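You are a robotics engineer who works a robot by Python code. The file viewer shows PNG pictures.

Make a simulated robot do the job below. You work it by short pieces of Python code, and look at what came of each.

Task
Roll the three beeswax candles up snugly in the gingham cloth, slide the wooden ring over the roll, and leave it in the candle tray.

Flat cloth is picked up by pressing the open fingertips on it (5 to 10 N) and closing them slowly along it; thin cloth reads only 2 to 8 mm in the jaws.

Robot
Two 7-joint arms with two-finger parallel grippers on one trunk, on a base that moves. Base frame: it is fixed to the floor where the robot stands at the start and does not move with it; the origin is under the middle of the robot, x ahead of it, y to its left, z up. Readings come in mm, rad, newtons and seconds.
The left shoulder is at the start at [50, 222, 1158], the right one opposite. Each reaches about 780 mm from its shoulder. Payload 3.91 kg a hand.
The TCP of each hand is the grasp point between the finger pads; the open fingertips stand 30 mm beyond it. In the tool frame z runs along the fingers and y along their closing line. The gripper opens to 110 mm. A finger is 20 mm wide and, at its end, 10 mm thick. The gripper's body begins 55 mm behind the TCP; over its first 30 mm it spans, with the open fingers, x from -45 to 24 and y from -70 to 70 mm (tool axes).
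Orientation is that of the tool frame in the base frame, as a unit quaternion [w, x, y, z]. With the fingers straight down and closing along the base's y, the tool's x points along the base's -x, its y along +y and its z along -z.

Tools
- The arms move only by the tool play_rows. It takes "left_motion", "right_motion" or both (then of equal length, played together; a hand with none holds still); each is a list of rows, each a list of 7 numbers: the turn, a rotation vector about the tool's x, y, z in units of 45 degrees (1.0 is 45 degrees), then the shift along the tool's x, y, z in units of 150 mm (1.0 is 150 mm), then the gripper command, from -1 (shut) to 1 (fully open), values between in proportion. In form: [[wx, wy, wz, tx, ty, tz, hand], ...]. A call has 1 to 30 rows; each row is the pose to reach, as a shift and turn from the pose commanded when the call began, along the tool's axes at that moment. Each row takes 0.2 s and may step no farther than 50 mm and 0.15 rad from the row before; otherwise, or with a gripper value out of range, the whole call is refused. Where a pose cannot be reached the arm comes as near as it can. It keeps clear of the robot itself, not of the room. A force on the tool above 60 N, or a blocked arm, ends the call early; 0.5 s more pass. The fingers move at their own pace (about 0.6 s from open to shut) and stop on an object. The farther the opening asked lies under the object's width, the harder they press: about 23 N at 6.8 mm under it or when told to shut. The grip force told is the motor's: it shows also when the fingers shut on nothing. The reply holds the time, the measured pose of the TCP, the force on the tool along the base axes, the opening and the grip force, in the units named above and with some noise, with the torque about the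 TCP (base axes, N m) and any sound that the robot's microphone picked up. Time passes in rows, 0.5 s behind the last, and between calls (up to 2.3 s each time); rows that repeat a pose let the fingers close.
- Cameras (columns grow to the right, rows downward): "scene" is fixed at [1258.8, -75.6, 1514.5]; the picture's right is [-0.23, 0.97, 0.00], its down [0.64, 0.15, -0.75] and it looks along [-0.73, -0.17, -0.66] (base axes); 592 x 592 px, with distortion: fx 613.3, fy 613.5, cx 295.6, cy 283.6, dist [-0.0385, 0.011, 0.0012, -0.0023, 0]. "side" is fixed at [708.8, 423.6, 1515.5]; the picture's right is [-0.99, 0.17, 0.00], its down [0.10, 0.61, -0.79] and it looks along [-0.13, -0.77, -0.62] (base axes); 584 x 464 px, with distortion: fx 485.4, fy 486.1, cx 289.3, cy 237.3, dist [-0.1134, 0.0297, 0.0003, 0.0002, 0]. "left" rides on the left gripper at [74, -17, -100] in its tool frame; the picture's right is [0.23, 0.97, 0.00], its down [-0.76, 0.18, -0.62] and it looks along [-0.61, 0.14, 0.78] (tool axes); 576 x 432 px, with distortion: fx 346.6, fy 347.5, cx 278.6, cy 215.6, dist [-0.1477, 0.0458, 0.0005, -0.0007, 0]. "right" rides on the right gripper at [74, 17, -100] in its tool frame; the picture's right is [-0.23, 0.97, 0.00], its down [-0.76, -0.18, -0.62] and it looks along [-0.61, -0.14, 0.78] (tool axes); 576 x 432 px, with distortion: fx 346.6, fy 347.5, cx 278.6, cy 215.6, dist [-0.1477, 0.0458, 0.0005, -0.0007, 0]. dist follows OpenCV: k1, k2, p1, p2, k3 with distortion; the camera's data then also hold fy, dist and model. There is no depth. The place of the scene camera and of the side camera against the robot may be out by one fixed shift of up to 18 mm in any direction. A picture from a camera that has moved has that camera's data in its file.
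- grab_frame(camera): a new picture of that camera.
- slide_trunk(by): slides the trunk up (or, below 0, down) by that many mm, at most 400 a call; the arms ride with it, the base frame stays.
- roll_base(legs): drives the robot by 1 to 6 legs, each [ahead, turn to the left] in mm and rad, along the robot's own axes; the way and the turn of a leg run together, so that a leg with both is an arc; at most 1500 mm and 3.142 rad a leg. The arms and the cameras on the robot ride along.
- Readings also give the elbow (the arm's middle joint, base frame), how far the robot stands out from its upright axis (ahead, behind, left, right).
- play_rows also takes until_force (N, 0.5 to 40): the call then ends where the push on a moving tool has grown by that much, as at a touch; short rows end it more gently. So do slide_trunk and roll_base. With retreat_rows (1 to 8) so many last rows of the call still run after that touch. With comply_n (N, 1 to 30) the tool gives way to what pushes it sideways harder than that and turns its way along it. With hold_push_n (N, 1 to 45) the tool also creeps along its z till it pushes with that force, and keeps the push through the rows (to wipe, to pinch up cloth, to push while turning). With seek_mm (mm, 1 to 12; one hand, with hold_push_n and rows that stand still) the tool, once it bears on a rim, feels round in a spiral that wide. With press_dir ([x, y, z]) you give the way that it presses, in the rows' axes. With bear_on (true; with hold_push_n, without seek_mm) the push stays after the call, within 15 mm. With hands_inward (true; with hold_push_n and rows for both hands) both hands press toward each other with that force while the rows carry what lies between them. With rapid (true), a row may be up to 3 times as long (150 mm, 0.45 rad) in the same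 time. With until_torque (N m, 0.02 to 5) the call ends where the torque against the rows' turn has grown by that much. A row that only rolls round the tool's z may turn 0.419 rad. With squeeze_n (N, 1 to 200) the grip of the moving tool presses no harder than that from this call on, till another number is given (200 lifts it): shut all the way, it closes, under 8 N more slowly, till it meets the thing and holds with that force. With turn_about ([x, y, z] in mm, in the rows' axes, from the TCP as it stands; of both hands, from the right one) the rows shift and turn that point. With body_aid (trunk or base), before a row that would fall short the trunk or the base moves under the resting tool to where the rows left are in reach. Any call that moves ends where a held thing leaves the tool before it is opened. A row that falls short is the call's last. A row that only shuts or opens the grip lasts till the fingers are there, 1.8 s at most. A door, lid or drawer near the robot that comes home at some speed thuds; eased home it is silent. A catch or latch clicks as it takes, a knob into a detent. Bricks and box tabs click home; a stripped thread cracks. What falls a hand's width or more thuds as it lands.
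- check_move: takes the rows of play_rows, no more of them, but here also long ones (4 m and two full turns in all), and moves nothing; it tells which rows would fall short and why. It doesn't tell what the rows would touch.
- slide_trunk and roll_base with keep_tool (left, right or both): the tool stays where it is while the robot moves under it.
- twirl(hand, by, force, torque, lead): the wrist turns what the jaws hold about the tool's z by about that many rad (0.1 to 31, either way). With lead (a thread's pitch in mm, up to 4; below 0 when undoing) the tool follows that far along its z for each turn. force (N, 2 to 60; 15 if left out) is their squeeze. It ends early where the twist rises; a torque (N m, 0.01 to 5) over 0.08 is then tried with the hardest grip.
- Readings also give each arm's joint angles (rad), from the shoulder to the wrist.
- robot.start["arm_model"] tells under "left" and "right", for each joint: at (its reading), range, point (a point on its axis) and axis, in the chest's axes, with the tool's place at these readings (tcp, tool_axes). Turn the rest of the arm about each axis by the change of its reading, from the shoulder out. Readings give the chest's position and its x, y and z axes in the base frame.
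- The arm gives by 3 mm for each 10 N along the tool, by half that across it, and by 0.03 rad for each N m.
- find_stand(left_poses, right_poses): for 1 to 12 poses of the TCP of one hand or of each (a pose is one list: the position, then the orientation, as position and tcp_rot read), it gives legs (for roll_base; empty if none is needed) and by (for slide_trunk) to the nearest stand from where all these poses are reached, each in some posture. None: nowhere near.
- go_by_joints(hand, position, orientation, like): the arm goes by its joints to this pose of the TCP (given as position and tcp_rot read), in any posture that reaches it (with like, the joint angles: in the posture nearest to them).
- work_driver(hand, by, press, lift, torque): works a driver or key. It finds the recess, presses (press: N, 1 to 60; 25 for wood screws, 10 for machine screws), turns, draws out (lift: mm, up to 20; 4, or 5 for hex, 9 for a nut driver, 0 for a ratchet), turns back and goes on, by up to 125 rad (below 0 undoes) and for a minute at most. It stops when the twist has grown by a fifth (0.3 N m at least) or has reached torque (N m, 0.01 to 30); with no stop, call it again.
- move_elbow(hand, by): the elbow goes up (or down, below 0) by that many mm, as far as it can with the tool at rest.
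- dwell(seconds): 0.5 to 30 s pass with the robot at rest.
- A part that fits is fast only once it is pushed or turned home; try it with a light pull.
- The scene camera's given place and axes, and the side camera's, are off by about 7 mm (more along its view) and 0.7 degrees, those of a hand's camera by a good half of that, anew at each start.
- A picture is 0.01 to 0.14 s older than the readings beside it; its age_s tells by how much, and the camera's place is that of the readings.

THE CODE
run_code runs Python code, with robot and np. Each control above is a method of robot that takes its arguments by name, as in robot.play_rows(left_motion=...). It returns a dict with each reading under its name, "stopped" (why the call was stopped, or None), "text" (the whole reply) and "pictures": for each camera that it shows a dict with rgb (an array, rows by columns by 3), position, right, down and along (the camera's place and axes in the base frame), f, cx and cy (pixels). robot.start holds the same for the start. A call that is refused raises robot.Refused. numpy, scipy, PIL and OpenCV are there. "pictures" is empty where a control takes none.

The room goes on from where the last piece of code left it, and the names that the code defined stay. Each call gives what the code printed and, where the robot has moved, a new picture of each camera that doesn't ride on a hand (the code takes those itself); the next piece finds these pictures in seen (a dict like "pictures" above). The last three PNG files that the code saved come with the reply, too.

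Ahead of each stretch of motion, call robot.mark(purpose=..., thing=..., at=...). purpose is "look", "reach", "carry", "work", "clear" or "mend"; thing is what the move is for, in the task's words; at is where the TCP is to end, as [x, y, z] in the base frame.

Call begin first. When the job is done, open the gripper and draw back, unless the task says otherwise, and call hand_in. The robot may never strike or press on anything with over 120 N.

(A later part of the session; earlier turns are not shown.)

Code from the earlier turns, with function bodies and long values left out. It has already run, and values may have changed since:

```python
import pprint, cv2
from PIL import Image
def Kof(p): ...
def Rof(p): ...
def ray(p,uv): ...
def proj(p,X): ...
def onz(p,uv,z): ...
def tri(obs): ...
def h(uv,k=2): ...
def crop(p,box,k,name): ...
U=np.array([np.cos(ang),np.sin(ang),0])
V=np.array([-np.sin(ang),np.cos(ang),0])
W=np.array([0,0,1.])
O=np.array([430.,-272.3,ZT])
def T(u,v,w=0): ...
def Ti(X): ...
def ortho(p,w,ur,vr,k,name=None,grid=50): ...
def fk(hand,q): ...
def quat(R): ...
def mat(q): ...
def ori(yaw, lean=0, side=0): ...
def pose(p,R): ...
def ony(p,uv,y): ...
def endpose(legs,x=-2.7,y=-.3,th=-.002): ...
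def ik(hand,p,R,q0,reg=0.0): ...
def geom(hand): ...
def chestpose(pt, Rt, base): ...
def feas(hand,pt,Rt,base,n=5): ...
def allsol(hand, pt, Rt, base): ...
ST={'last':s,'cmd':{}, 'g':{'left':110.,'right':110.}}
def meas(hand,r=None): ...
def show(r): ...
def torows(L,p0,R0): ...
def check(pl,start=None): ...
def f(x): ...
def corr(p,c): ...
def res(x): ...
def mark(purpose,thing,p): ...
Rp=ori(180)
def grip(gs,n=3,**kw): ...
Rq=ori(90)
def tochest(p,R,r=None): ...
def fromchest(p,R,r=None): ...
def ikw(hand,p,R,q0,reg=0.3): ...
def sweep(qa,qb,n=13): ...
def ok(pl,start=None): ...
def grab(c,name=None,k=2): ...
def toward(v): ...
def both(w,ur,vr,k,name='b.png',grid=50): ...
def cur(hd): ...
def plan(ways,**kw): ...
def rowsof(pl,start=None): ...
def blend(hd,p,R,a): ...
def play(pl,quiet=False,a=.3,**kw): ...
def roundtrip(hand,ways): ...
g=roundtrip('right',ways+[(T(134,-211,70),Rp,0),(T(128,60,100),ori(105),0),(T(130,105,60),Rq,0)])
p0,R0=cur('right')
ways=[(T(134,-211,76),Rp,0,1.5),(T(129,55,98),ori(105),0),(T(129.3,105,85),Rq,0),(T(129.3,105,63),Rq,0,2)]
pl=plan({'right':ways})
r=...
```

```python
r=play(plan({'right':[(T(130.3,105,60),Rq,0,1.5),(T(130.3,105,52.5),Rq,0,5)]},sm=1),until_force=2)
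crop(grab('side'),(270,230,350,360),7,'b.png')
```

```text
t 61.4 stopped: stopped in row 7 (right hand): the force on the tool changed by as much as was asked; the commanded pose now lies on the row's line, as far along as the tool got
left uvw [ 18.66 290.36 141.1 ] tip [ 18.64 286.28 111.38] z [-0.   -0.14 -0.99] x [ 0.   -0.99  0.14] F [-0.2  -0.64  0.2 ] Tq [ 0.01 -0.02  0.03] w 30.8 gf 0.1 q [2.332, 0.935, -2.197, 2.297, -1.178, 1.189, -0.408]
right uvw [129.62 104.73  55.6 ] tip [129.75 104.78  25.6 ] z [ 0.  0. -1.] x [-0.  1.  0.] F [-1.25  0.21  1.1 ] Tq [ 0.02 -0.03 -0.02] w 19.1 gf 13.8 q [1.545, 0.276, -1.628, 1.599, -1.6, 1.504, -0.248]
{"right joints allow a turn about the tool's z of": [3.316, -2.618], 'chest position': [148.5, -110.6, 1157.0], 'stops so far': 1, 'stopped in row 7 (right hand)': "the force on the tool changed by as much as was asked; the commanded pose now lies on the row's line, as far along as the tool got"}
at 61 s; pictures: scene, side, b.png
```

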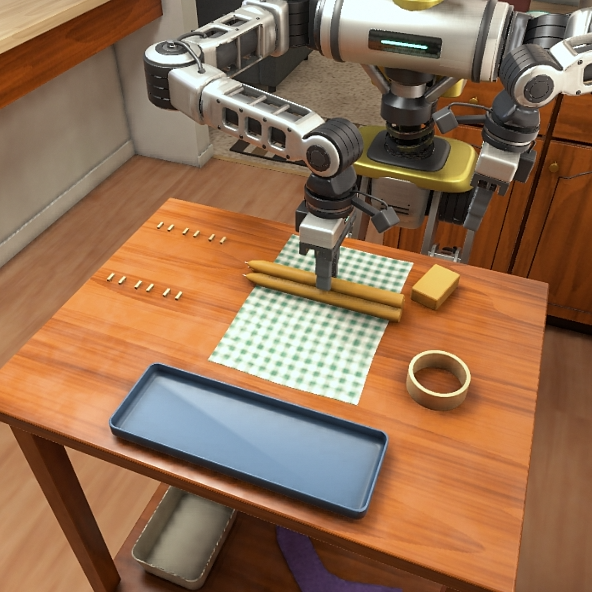

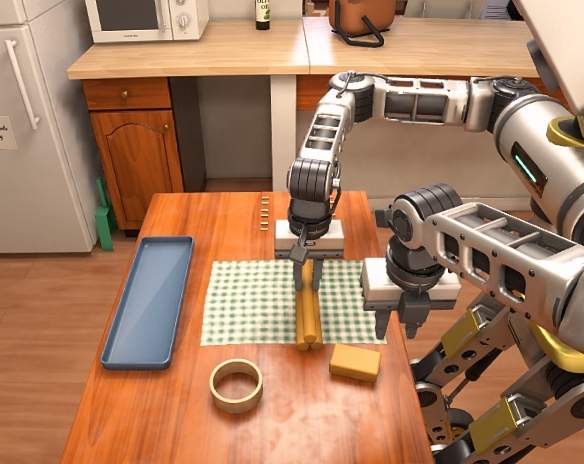

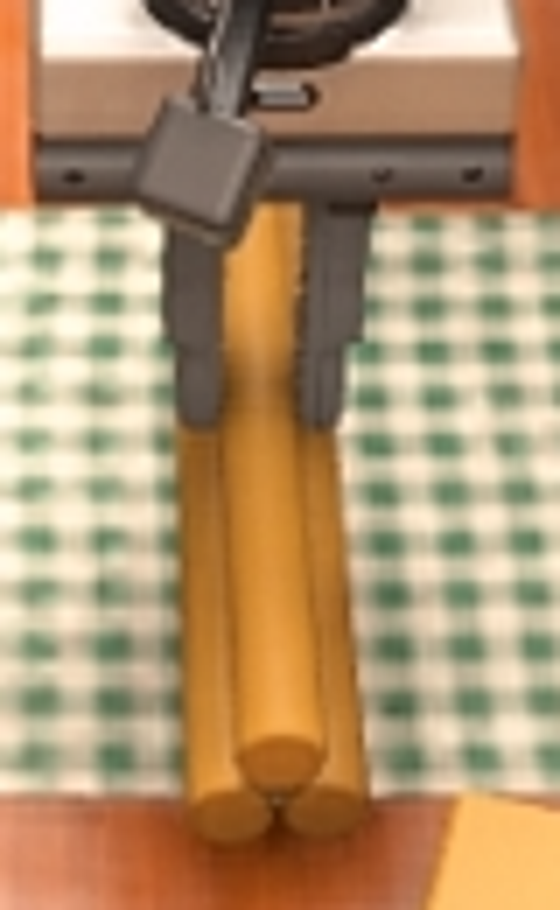

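```python
def at(u,v,w,R,d=30): return T(u,v,w)-d*R[:,2]
def oR(lean=0,side=14): return ori(90,lean,-side)
def oL(lean=0,side=14): return ori(-90,lean,side)
p0,R0=cur('right');pL,RL=cur('left')
ways={'right':[(p0,R0,30,2),(p0+30*W,R0,30,2),(at(35,35,55,oR()),oR(),30),(at(23,25,35,oR()),oR(),30),(at(23,25,14,oR()),oR(),30,2)],
      'left':[(pL,RL,30),(pL,RL,30),(at(23,200,55,oL()),oL(),30),(at(23,186,35,oL()),oL(),30),(at(23,186,14,oL()),oL(),30)]}
pl=plan(ways)
if ok(pl):
    mark('reach','near edge of the gingham cloth',at(23,25,4,oR()))
    r=play(pl);pa=grab('right');pb=grab('left')
    Image.fromarray(np.hstack([pa['rgb'],pb['rgb']])).save('a.png')
    Image.fromarray(np.hstack([ortho(pb,2,(-30,80),(150,250),5,None,10),ortho(pa,2,(-30,80),(-40,60),5,None,10)])).save('b.png')
```

```text
12 rows: every row is in reach
t 64.3 stopped: None
left uvw [ 23.32 194.75  43.3 ] tip [ 23.37 187.49  14.19] z [ 0.   -0.24 -0.97] x [-0.   -0.97  0.24] F [-0.04  0.9  -1.6 ] Tq [-0.03 -0.01  0.  ] w 30.8 gf 0.0 q [2.018, 0.574, -2.231, 2.225, -1.48, 0.791, -0.075]
right uvw [24.94 20.65 41.7 ] tip [24.75 27.74 12.55] z [-0.01  0.24 -0.97] x [0.01 0.97 0.24] F [ 0.65 -0.3   0.6 ] Tq [-0.03 -0.03  0.  ] w 30.1 gf 0.0 q [1.417, 0.812, -1.583, 2.236, -1.689, 1.306, -0.141]
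{"left joints allow a turn about the tool's z of": [2.793, -3.142], "right joints allow a turn about the tool's z of": [3.142, -2.793], 'chest position': [149.5, -112.7, 1156.6], 'stops so far': 1}
at 64 s; pictures: scene, side, a.png, b.png
```

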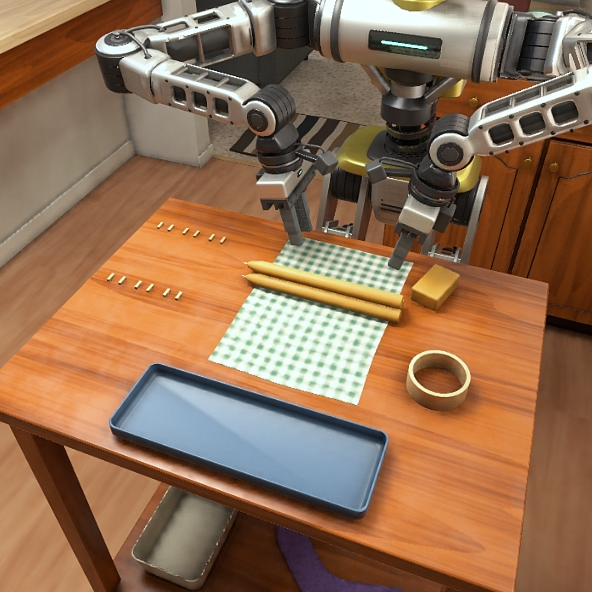

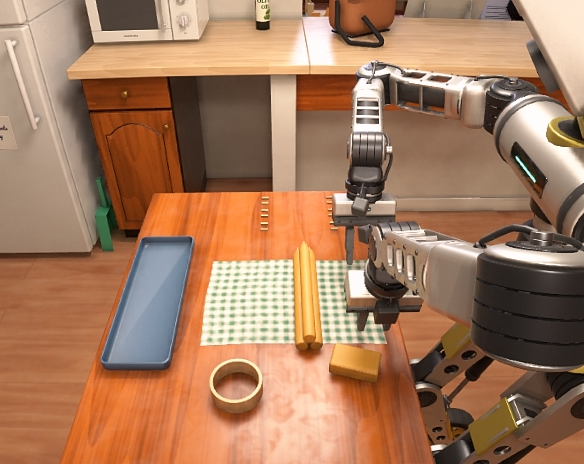

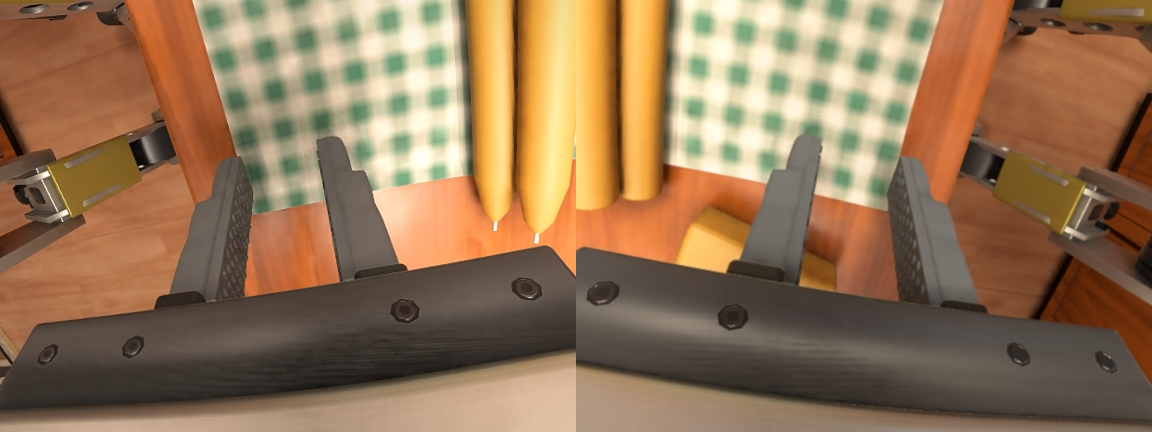

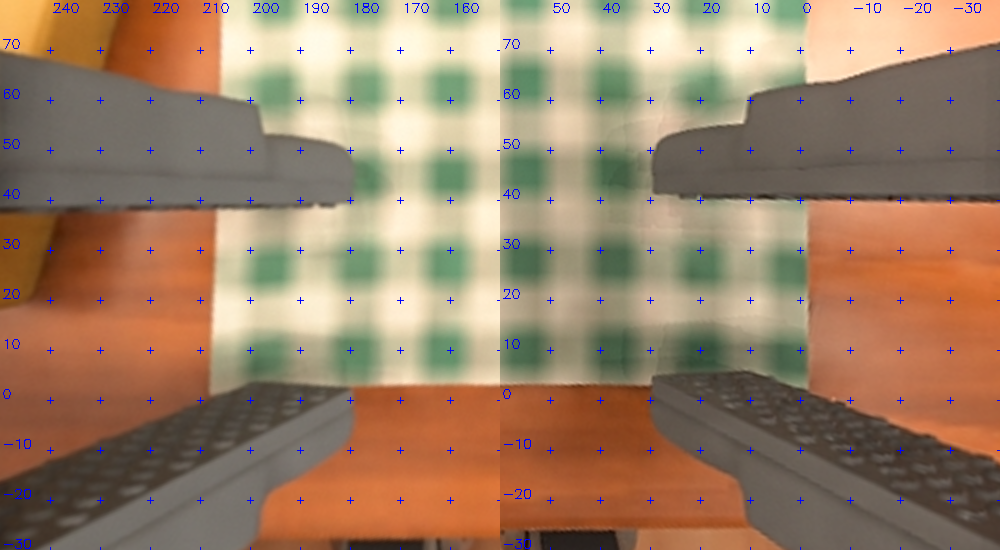

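```python
ST['C']={hd:meas(hd) for hd in('left','right')}
r=play(plan({'right':[(at(27,27,6.5,oR()),oR(),30,2)],'left':[(at(27,186,6.5,oL()),oL(),30,2)]},sm=1),quiet=True)
mark('work','near edge of the gingham cloth',at(40,27,3,oR()))
pd=[-float(np.sin(np.radians(14))),0,float(np.cos(np.radians(14)))]
still=[[0,0,0,0,0,0,30/55-1]]*6
r=robot.play_rows(left_motion=still,right_motion=still,hold_push_n=7,press_dir=pd);ST['last']=r;show(r);print(r['text'])
```

```text
t 67.3 stopped: None
left uvw [ 26.28 192.68  29.1 ] tip [ 26.33 185.34   0.01] z [ 0.   -0.24 -0.97] x [-0.   -0.97  0.24] F [-0.87  0.37  8.8 ] Tq [0.05 0.11 0.  ] w 29.8 gf 0.5 q [1.976, 0.557, -2.244, 2.199, -1.518, 0.768, -0.066]
right uvw [26.52 16.95 28.5 ] tip [26.62 24.22 -0.61] z [ 0.    0.24 -0.97] x [-0.01  0.97  0.24] F [-0.5  -0.68  7.6 ] Tq [-0.02  0.11  0.02] w 29.8 gf 0.2 q [1.384, 0.815, -1.6, 2.224, -1.735, 1.276, -0.168]
{"left joints allow a turn about the tool's z of": [2.793, -3.142], "right joints allow a turn about the tool's z of": [3.142, -2.793], 'chest position': [148.6, -110.6, 1157.1], 'stops so far': 1}
clock: 67.3
left_position: [485.4, -85.9, 913.1]
left_tcp_rot: [-0.093, -0.646, 0.754, -0.081]
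left_ft_force: [-0.8, 0.5, 8.8]
left_mean force: [-0.03, 0.6, 5.13]
left_torque: [0.07, 0.1, 0.0]
left_width: 29.8
left_grasp_force: 0.5
left_joint angles: [1.976, 0.557, -2.244, 2.199, -1.518, 0.768, -0.066]
left_elbow: [496.1, 204.6, 1246.4]
right_position: [458.8, -259.6, 912.5]
right_tcp_rot: [-0.078, 0.752, 0.648, 0.094]
right_ft_force: [-0.6, -0.6, 7.6]
right_mean force: [-0.02, 0.04, 4.31]
right_torque: [0.0, 0.11, 0.02]
right_width: 29.8
right_grasp_force: 0.2
right_joint angles: [1.384, 0.815, -1.6, 2.224, -1.735, 1.276, -0.168]
right_elbow: [347.0, -571.7, 1115.0]
left joints allow a turn about the tool's z of: [2.793, -3.142]
right joints allow a turn about the tool's z of: [3.142, -2.793]
trunk travel left (down, up): [-400.0, 83.0]
robot x, y, heading: [150.4, -113.1, -0.157]
stands out: [384.0, 293.0, 437.0, 484.0]
chest position: [148.6, -110.6, 1157.1]
chest axes: [[0.9882, -0.1532, 0.0008], [0.1532, 0.9882, -0.0001], [-0.0008, 0.0002, 1.0]]
stops so far: 1
at 67 s; pictures: scene, side
```

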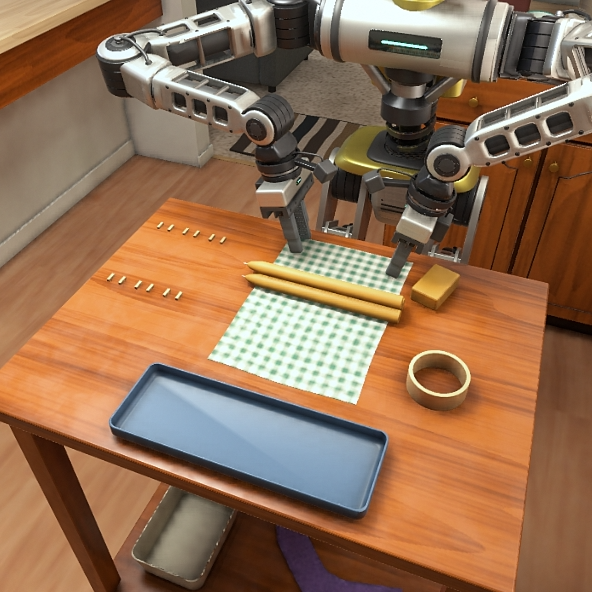

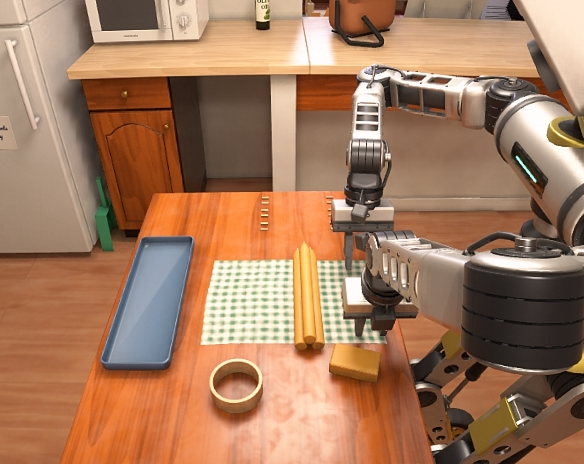

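```python
n=9
def pinchrows(sg):
    L=[[0,0,0,0,sg*11*min(i/n,1)/150,0,max(30*(1-i/n),0)/55-1] for i in range(1,n+4)];return L
r=robot.play_rows(left_motion=pinchrows(-1),right_motion=pinchrows(1),hold_push_n=7,press_dir=pd,squeeze_n=200);ST['last']=r;show(r)
ST['g']={'left':0,'right':0}
def hands(name='a.png',k=1):
    pa=grab('right');pb=grab('left')
    im=Image.fromarray(np.hstack([pa['rgb'][:330],pb['rgb'][:330]]));im.resize((int(im.width*k),int(im.height*k)),Image.BICUBIC).save(name);return pa,pb
def zoom(name='b.png',sc=(200,210,440,400),sd=(220,220,400,380)):
    a=Image.fromarray(grab('scene')['rgb']).crop(sc);b=Image.fromarray(grab('side')['rgb']).crop(sd);H=680
    a=a.resize((int(a.width*H/a.height),H),Image.BICUBIC);b=b.resize((int(b.width*H/b.height),H),Image.BICUBIC)
    Image.fromarray(np.hstack([a,b])).save(name)
hands(k=1.4);zoom()
```

```text
t 69.9 stopped: None
left uvw [ 37.6  192.71  29.1 ] tip [ 37.49 185.27   0.04] z [-0.   -0.25 -0.97] x [-0.   -0.97  0.25] F [-2.2  -0.14  7.  ] Tq [0.02 0.08 0.  ] w 2.0 gf 23.0 q [1.962, 0.56, -2.232, 2.155, -1.482, 0.777, -0.126]
right uvw [35.05 16.75 29.2 ] tip [35.1  24.15  0.13] z [ 0.    0.25 -0.97] x [-0.    0.97  0.25] F [-1.6  -0.15  7.1 ] Tq [-0.04  0.08 -0.02] w 1.9 gf 23.1 q [1.384, 0.812, -1.593, 2.187, -1.719, 1.271, -0.199]
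{"left joints allow a turn about the tool's z of": [2.793, -3.316], "right joints allow a turn about the tool's z of": [3.142, -2.793], 'chest position': [148.4, -110.6, 1157.1], 'stops so far': 1}
at 70 s; pictures: scene, side, a.png, b.png
```

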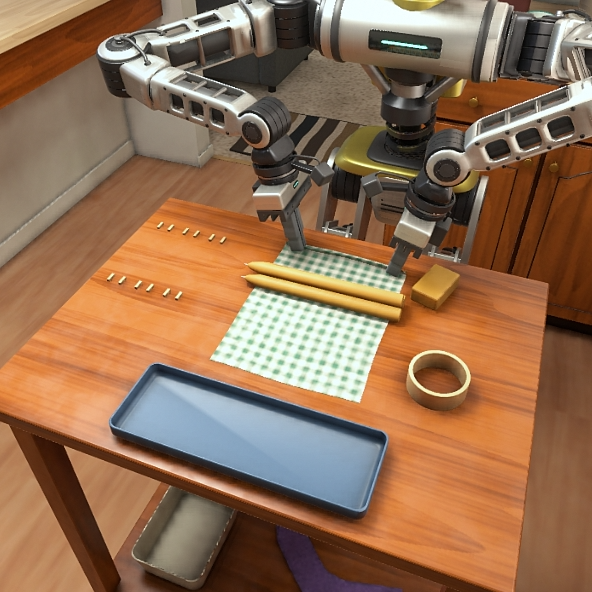

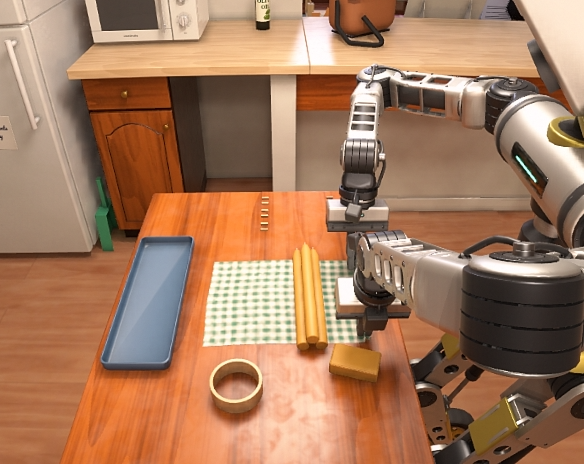

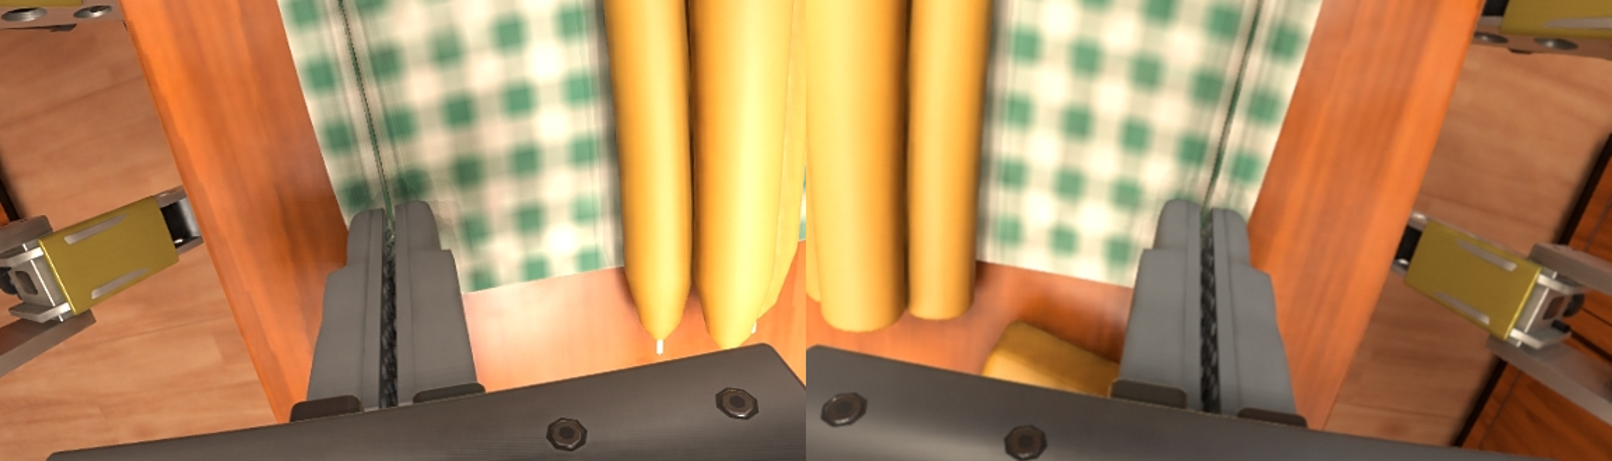

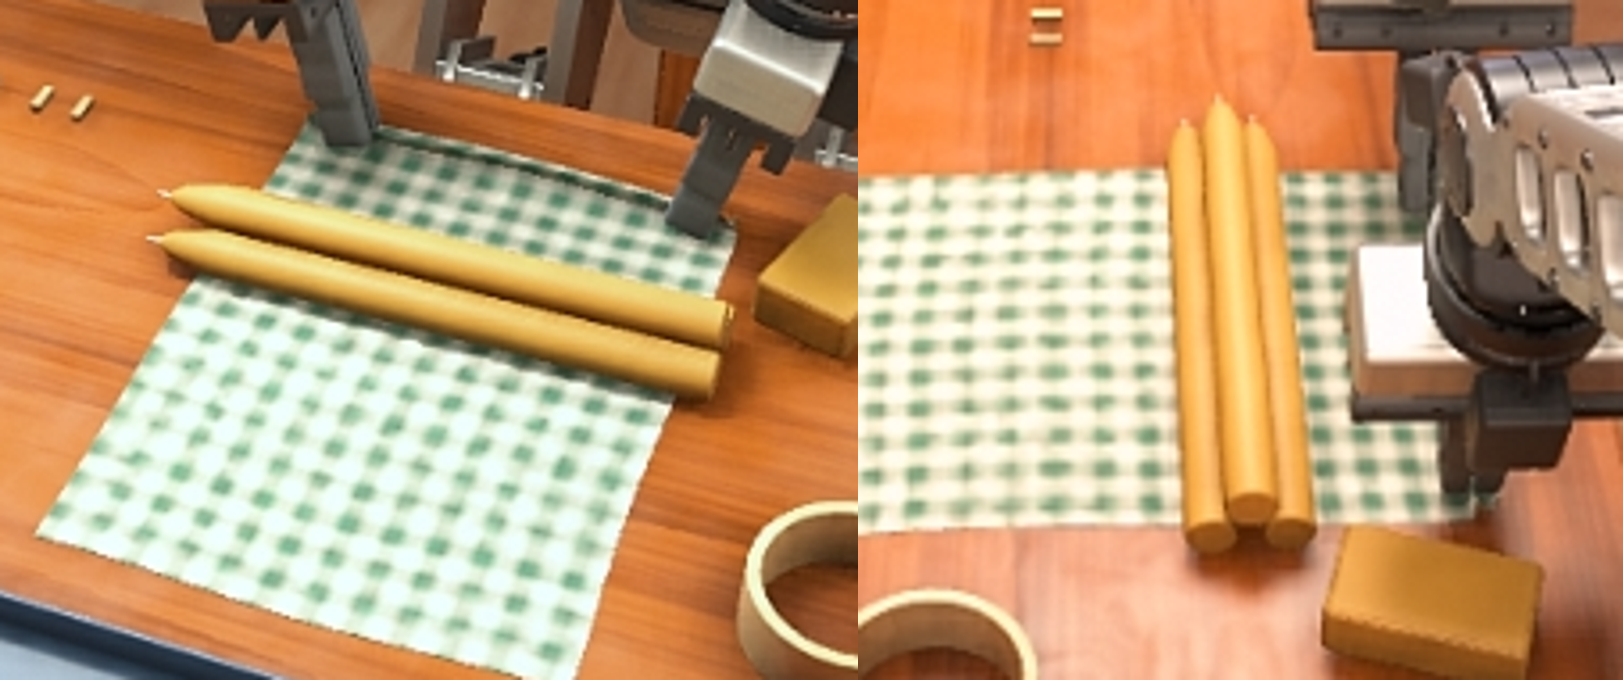

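```python
ps=grab('side');pc=grab('scene');print(ST['last']['clock'])
def endview(p,v,ur=(70,200),wr=(-20,70),k=6,grid=10):
    us=np.arange(ur[1],ur[0],-1/k);ws=np.arange(wr[1],wr[0],-1/k)
    WW,UU=np.meshgrid(ws,us,indexing='ij');X=O+UU[...,None]*U+v*V+WW[...,None]*W
    uv=proj(p,X.reshape(-1,3)).reshape(len(ws),len(us),2).astype(np.float32)
    im=cv2.remap(p['rgb'],uv[...,0],uv[...,1],cv2.INTER_CUBIC)
    for u in range(int(np.ceil(ur[0]/grid))*grid,ur[1],grid):
        c=int((ur[1]-u)*k);cv2.putText(im,str(u),(c-10,12),0,.4,(0,0,255),1)
        for w in range(int(np.ceil(wr[0]/grid))*grid,wr[1],grid):
            cv2.drawMarker(im,(c,int((wr[1]-w)*k)),(0,0,255),0,5,1)
    for w in range(int(np.ceil(wr[0]/grid))*grid,wr[1],grid): cv2.putText(im,str(w),(2,int((wr[1]-w)*k)-2),0,.4,(0,0,255),1)
    return im
pa=grab('right');pb=grab('left')
Image.fromarray(np.hstack([endview(ps,222),endview(pa,-22)])).save('a.png')
for nm,o in {'top':[(pc,(200+164/3.579,210+194/3.579)),(ps,(220+(1218-858)/4.25,220+96/4.25))],'front':[(pc,(200+151/3.579,210+238/3.579)),(ps,(220+(1185-858)/4.25,220+119/4.25))]}.items():
    X,e=tri(o);print(nm,Ti(X),e)
```

```text
69.9
top [126.42 -25.4   25.78] [0.7, 0.7]
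front [141.62 -25.2   12.71] [0.4, 0.4]
at 70 s; pictures: a.png
```

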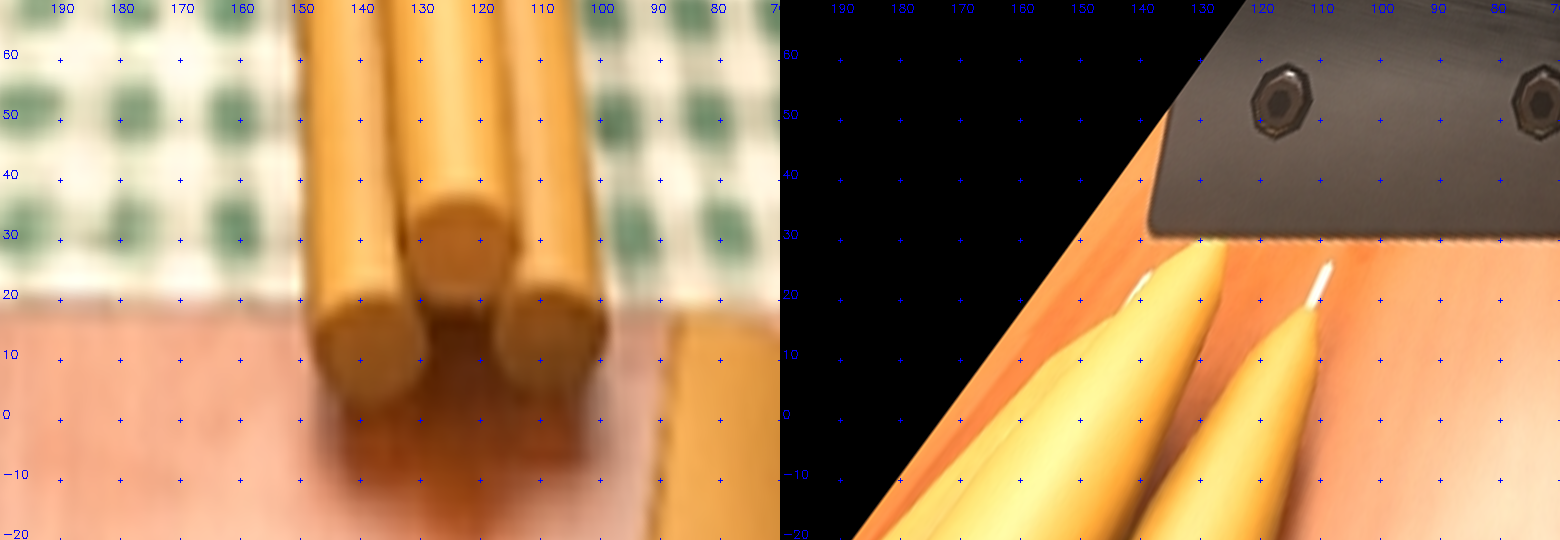

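```python
ST['C']={hd:(meas(hd)[0]-2*W+.7*U,meas(hd)[1]) for hd in('left','right')}
VR,VL=24.5,185.3
def two(seq,vr=None,vl=None,d=30,side=14):
    # seq: (u,w,lean,grip[,rows]) of the point d beyond the TCP
    vr=VR if vr is None else vr;vl=VL if vl is None else vl
    return {'right':[(at(x[0],vr,x[1],oR(x[2],side),d),oR(x[2],side),*x[3:]) for x in seq],'left':[(at(x[0],vl,x[1],oL(x[2],side),d),oL(x[2],side),*x[3:]) for x in seq]}
seq=[(39,13,0,0,1.5),(47,32,0,0,1.5),(69.5,55,0,0,2),(98,63,8,0,2),(123.5,56.5,24,0,2),(136,46.5,35,0,2),(143,35,42,0,2)]
pl=plan(two(seq),sm=1.5)
if ok(pl):
    mark('work','gingham cloth, folded over the candles',at(143,VR,35,oR(42)))
    r=play(pl);hands(k=1.4);zoom()
```

```text
15 rows: every row is in reach
t 73.3 stopped: None
left uvw [161.75 192.77  56.1 ] tip [142.46 185.57  34.28] z [-0.64 -0.24 -0.73] x [ 0.16 -0.97  0.18] F [ 1.35 -0.2   0.  ] Tq [-0.01 -0.02  0.  ] w 2.0 gf 23.0 q [1.597, 0.199, -1.995, 0.846, -0.66, 1.742, -0.916]
right uvw [162.16  17.98  55.4 ] tip [142.75  25.34  33.74] z [-0.65  0.25 -0.72] x [0.17 0.97 0.18] F [-0.14  0.89 -0.3 ] Tq [ 0.02 -0.04  0.  ] w 1.9 gf 23.0 q [1.396, 0.283, -1.503, 0.866, -1.073, 1.913, -0.803]
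{"left joints allow a turn about the tool's z of": [2.094, -4.014], "right joints allow a turn about the tool's z of": [4.189, -2.094], 'chest position': [149.1, -112.0, 1154.1], 'stops so far': 1}
at 73 s; pictures: scene, side, a.png, b.png
```

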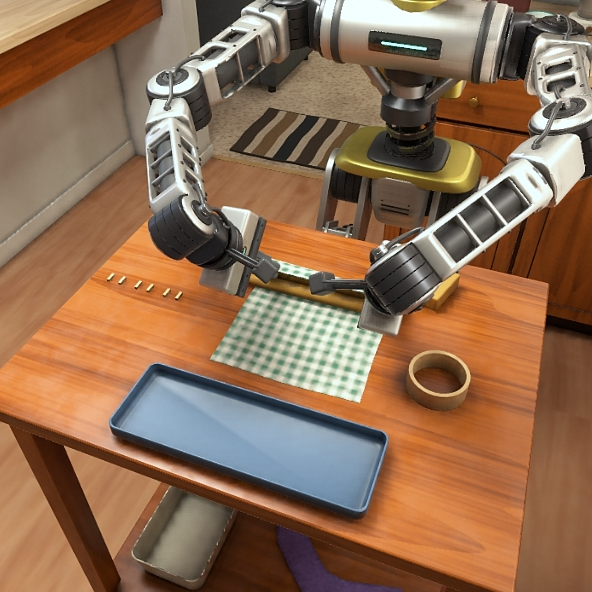

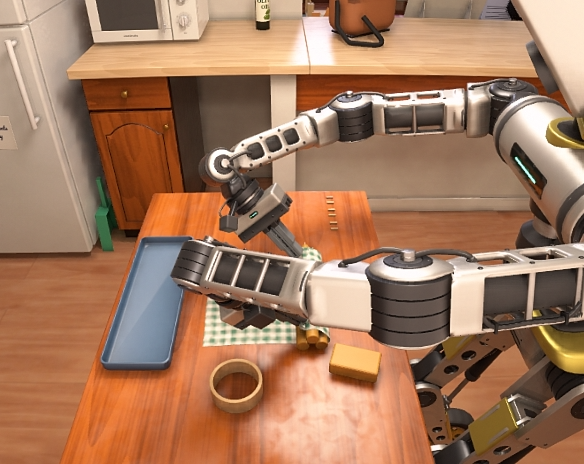

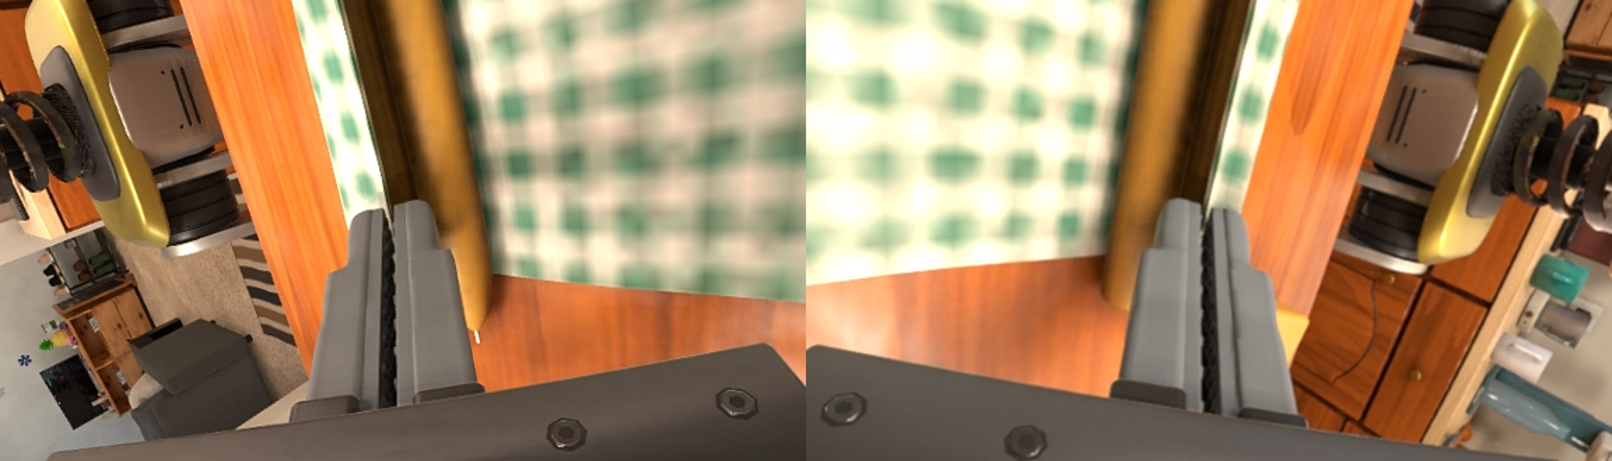

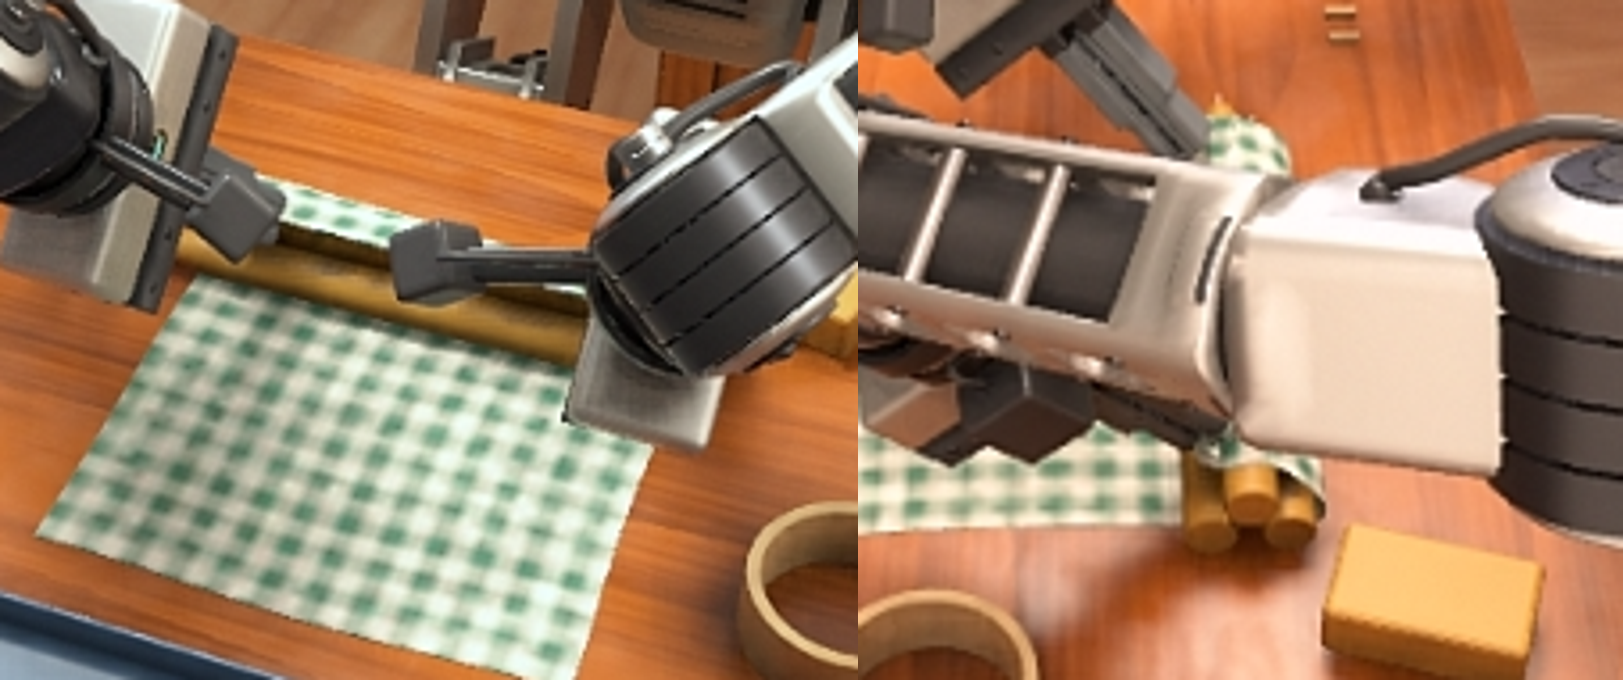

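```python
ps=grab('side')
Image.fromarray(np.hstack([endview(ps,222,k=6),endview(ps,210,k=6)])).save('a.png')
crop(ps,(270,230,350,360),7,'b.png')
```

```text
at 73 s; pictures: a.png, b.png
```

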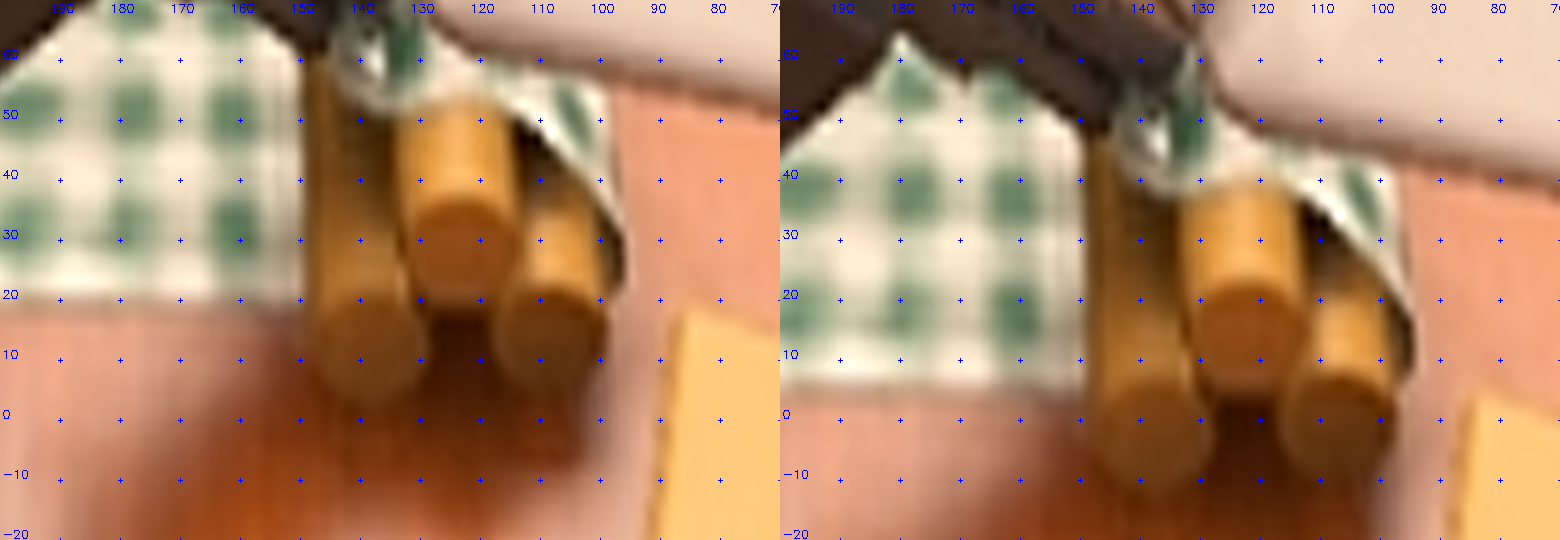

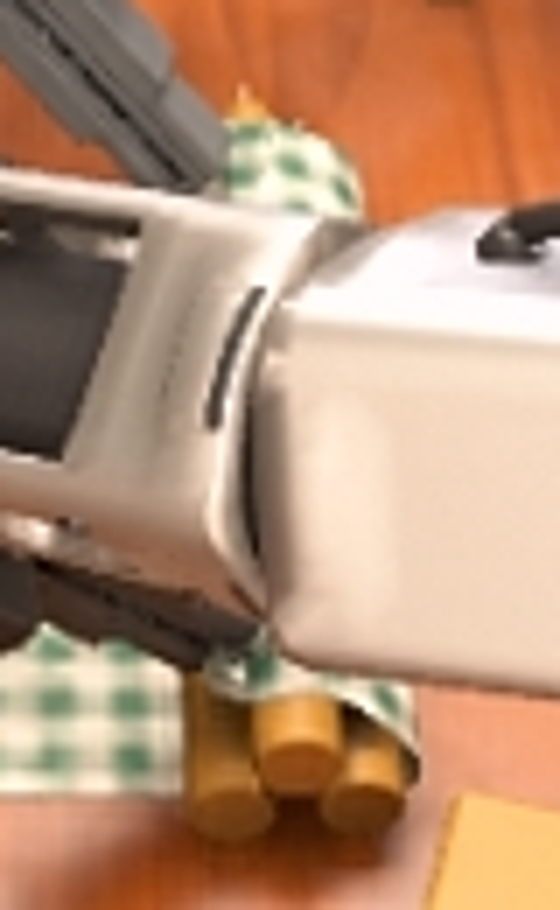

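```python
pl=plan(two([(151,31,39,0,2),(158,24,36,0,2)]),sm=1)
if ok(pl):
    mark('work','gingham cloth, folded over the candles',at(158,VR,24,oR(36)))
    r=play(pl);hands(k=1.4)
    ps=grab('side')
    Image.fromarray(np.hstack([endview(ps,222,k=6),endview(ps,210,k=6)])).save('b.png')
```

```text
5 rows: every row is in reach
t 74.8 stopped: None
left uvw [175.2  191.51  47.8 ] tip [158.12 184.31  24.21] z [-0.57 -0.24 -0.79] x [ 0.14 -0.97  0.19] F [1.1  0.07 1.8 ] Tq [ 0.01 -0.01  0.01] w 2.0 gf 22.8 q [1.606, 0.199, -1.998, 0.852, -0.71, 1.667, -0.941]
right uvw [176.64  17.89  47.6 ] tip [159.52  25.12  24.05] z [-0.57  0.24 -0.79] x [0.14 0.97 0.2 ] F [-0.14  0.28  1.  ] Tq [ 0.01  0.02 -0.03] w 1.9 gf 23.2 q [1.407, 0.284, -1.51, 0.876, -1.134, 1.845, -0.845]
{"left joints allow a turn about the tool's z of": [2.094, -4.014], "right joints allow a turn about the tool's z of": [4.014, -2.094], 'chest position': [149.0, -111.9, 1154.1], 'stops so far': 1}
at 75 s; pictures: scene, side, a.png, b.png
```

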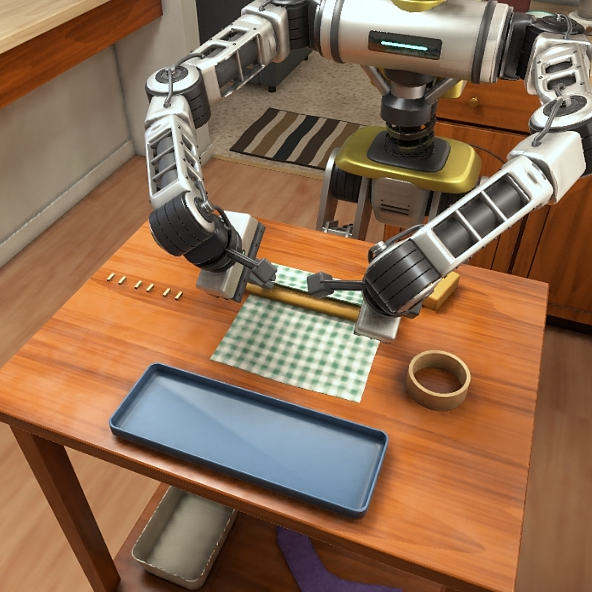

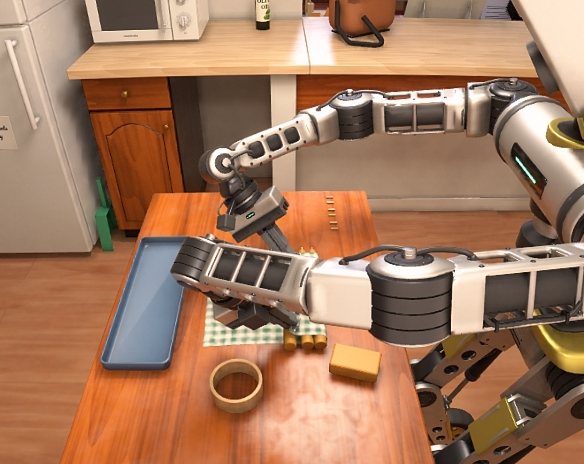

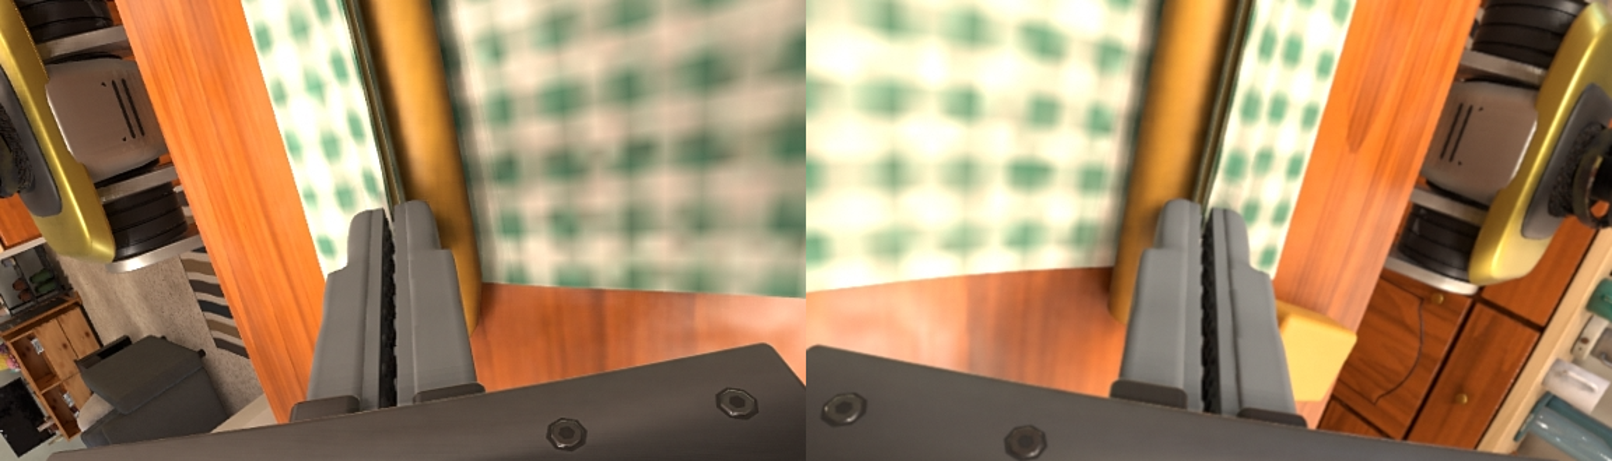

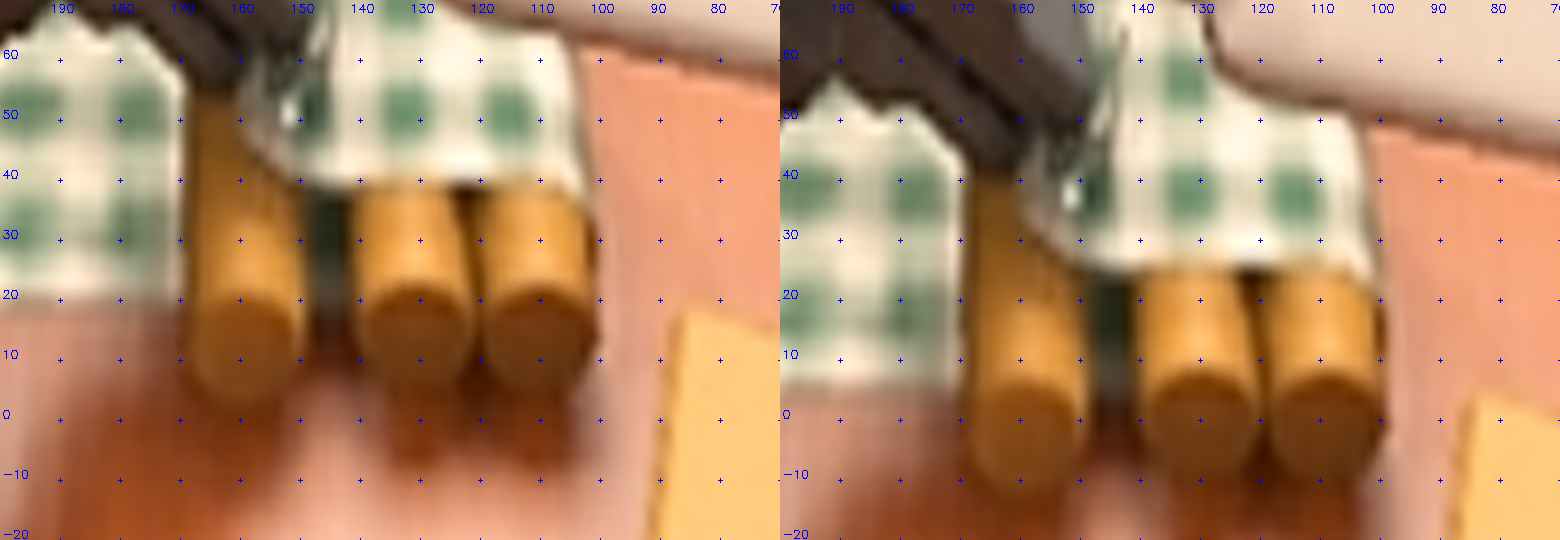

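```python
seq=[(154,35,36,0,1.5),(138,48,30,0,1.5),(123,56,20,0,1.5),(98,61,8,0,1.5),(70,53,0,0,1.5),(49,31,0,0,1.5),(41,13,0,0,1.5),(39,4,0,0,1.5)]
ways=two(seq)
for i,ln in zip(range(4,8),(-3,-8,-12,-14)):
    x=seq[i];ways['left'][i]=(at(x[0],VL,x[1]+(1 if i==7 else 0),oL(ln)),oL(ln),0,1.5)
pl=plan(ways,sm=1.5)
if ok(pl):
    mark('mend','gingham cloth, laid open again',at(39,VR,4,oR()))
    r=play(pl);hands(k=1.4);zoom()
    both(9,(80,200),(-40,250),2.2,'c.png',20)
```

```text
14 rows: every row is in reach
t 78.1 stopped: None
left uvw [ 32.4  192.31  30.4 ] tip [ 39.34 185.15   2.1 ] z [ 0.23 -0.24 -0.94] x [-0.06 -0.97  0.23] F [ 0.53 -0.83 -0.5 ] Tq [-0.03  0.05  0.03] w 2.0 gf 22.6 q [1.936, 0.581, -2.21, 2.328, -1.981, 0.859, 0.265]
right uvw [39.86 17.09 32.5 ] tip [39.73 24.26  3.37] z [-0.    0.24 -0.97] x [0.   0.97 0.24] F [-0.29  0.56  0.1 ] Tq [0.01 0.   0.  ] w 1.9 gf 22.8 q [1.412, 0.803, -1.611, 2.175, -1.7, 1.269, -0.199]
{"left joints allow a turn about the tool's z of": [3.491, -2.967], "right joints allow a turn about the tool's z of": [3.142, -2.793], 'chest position': [149.8, -111.7, 1159.3], 'stops so far': 1}
at 78 s; pictures: scene, side, a.png, b.png, c.png
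```

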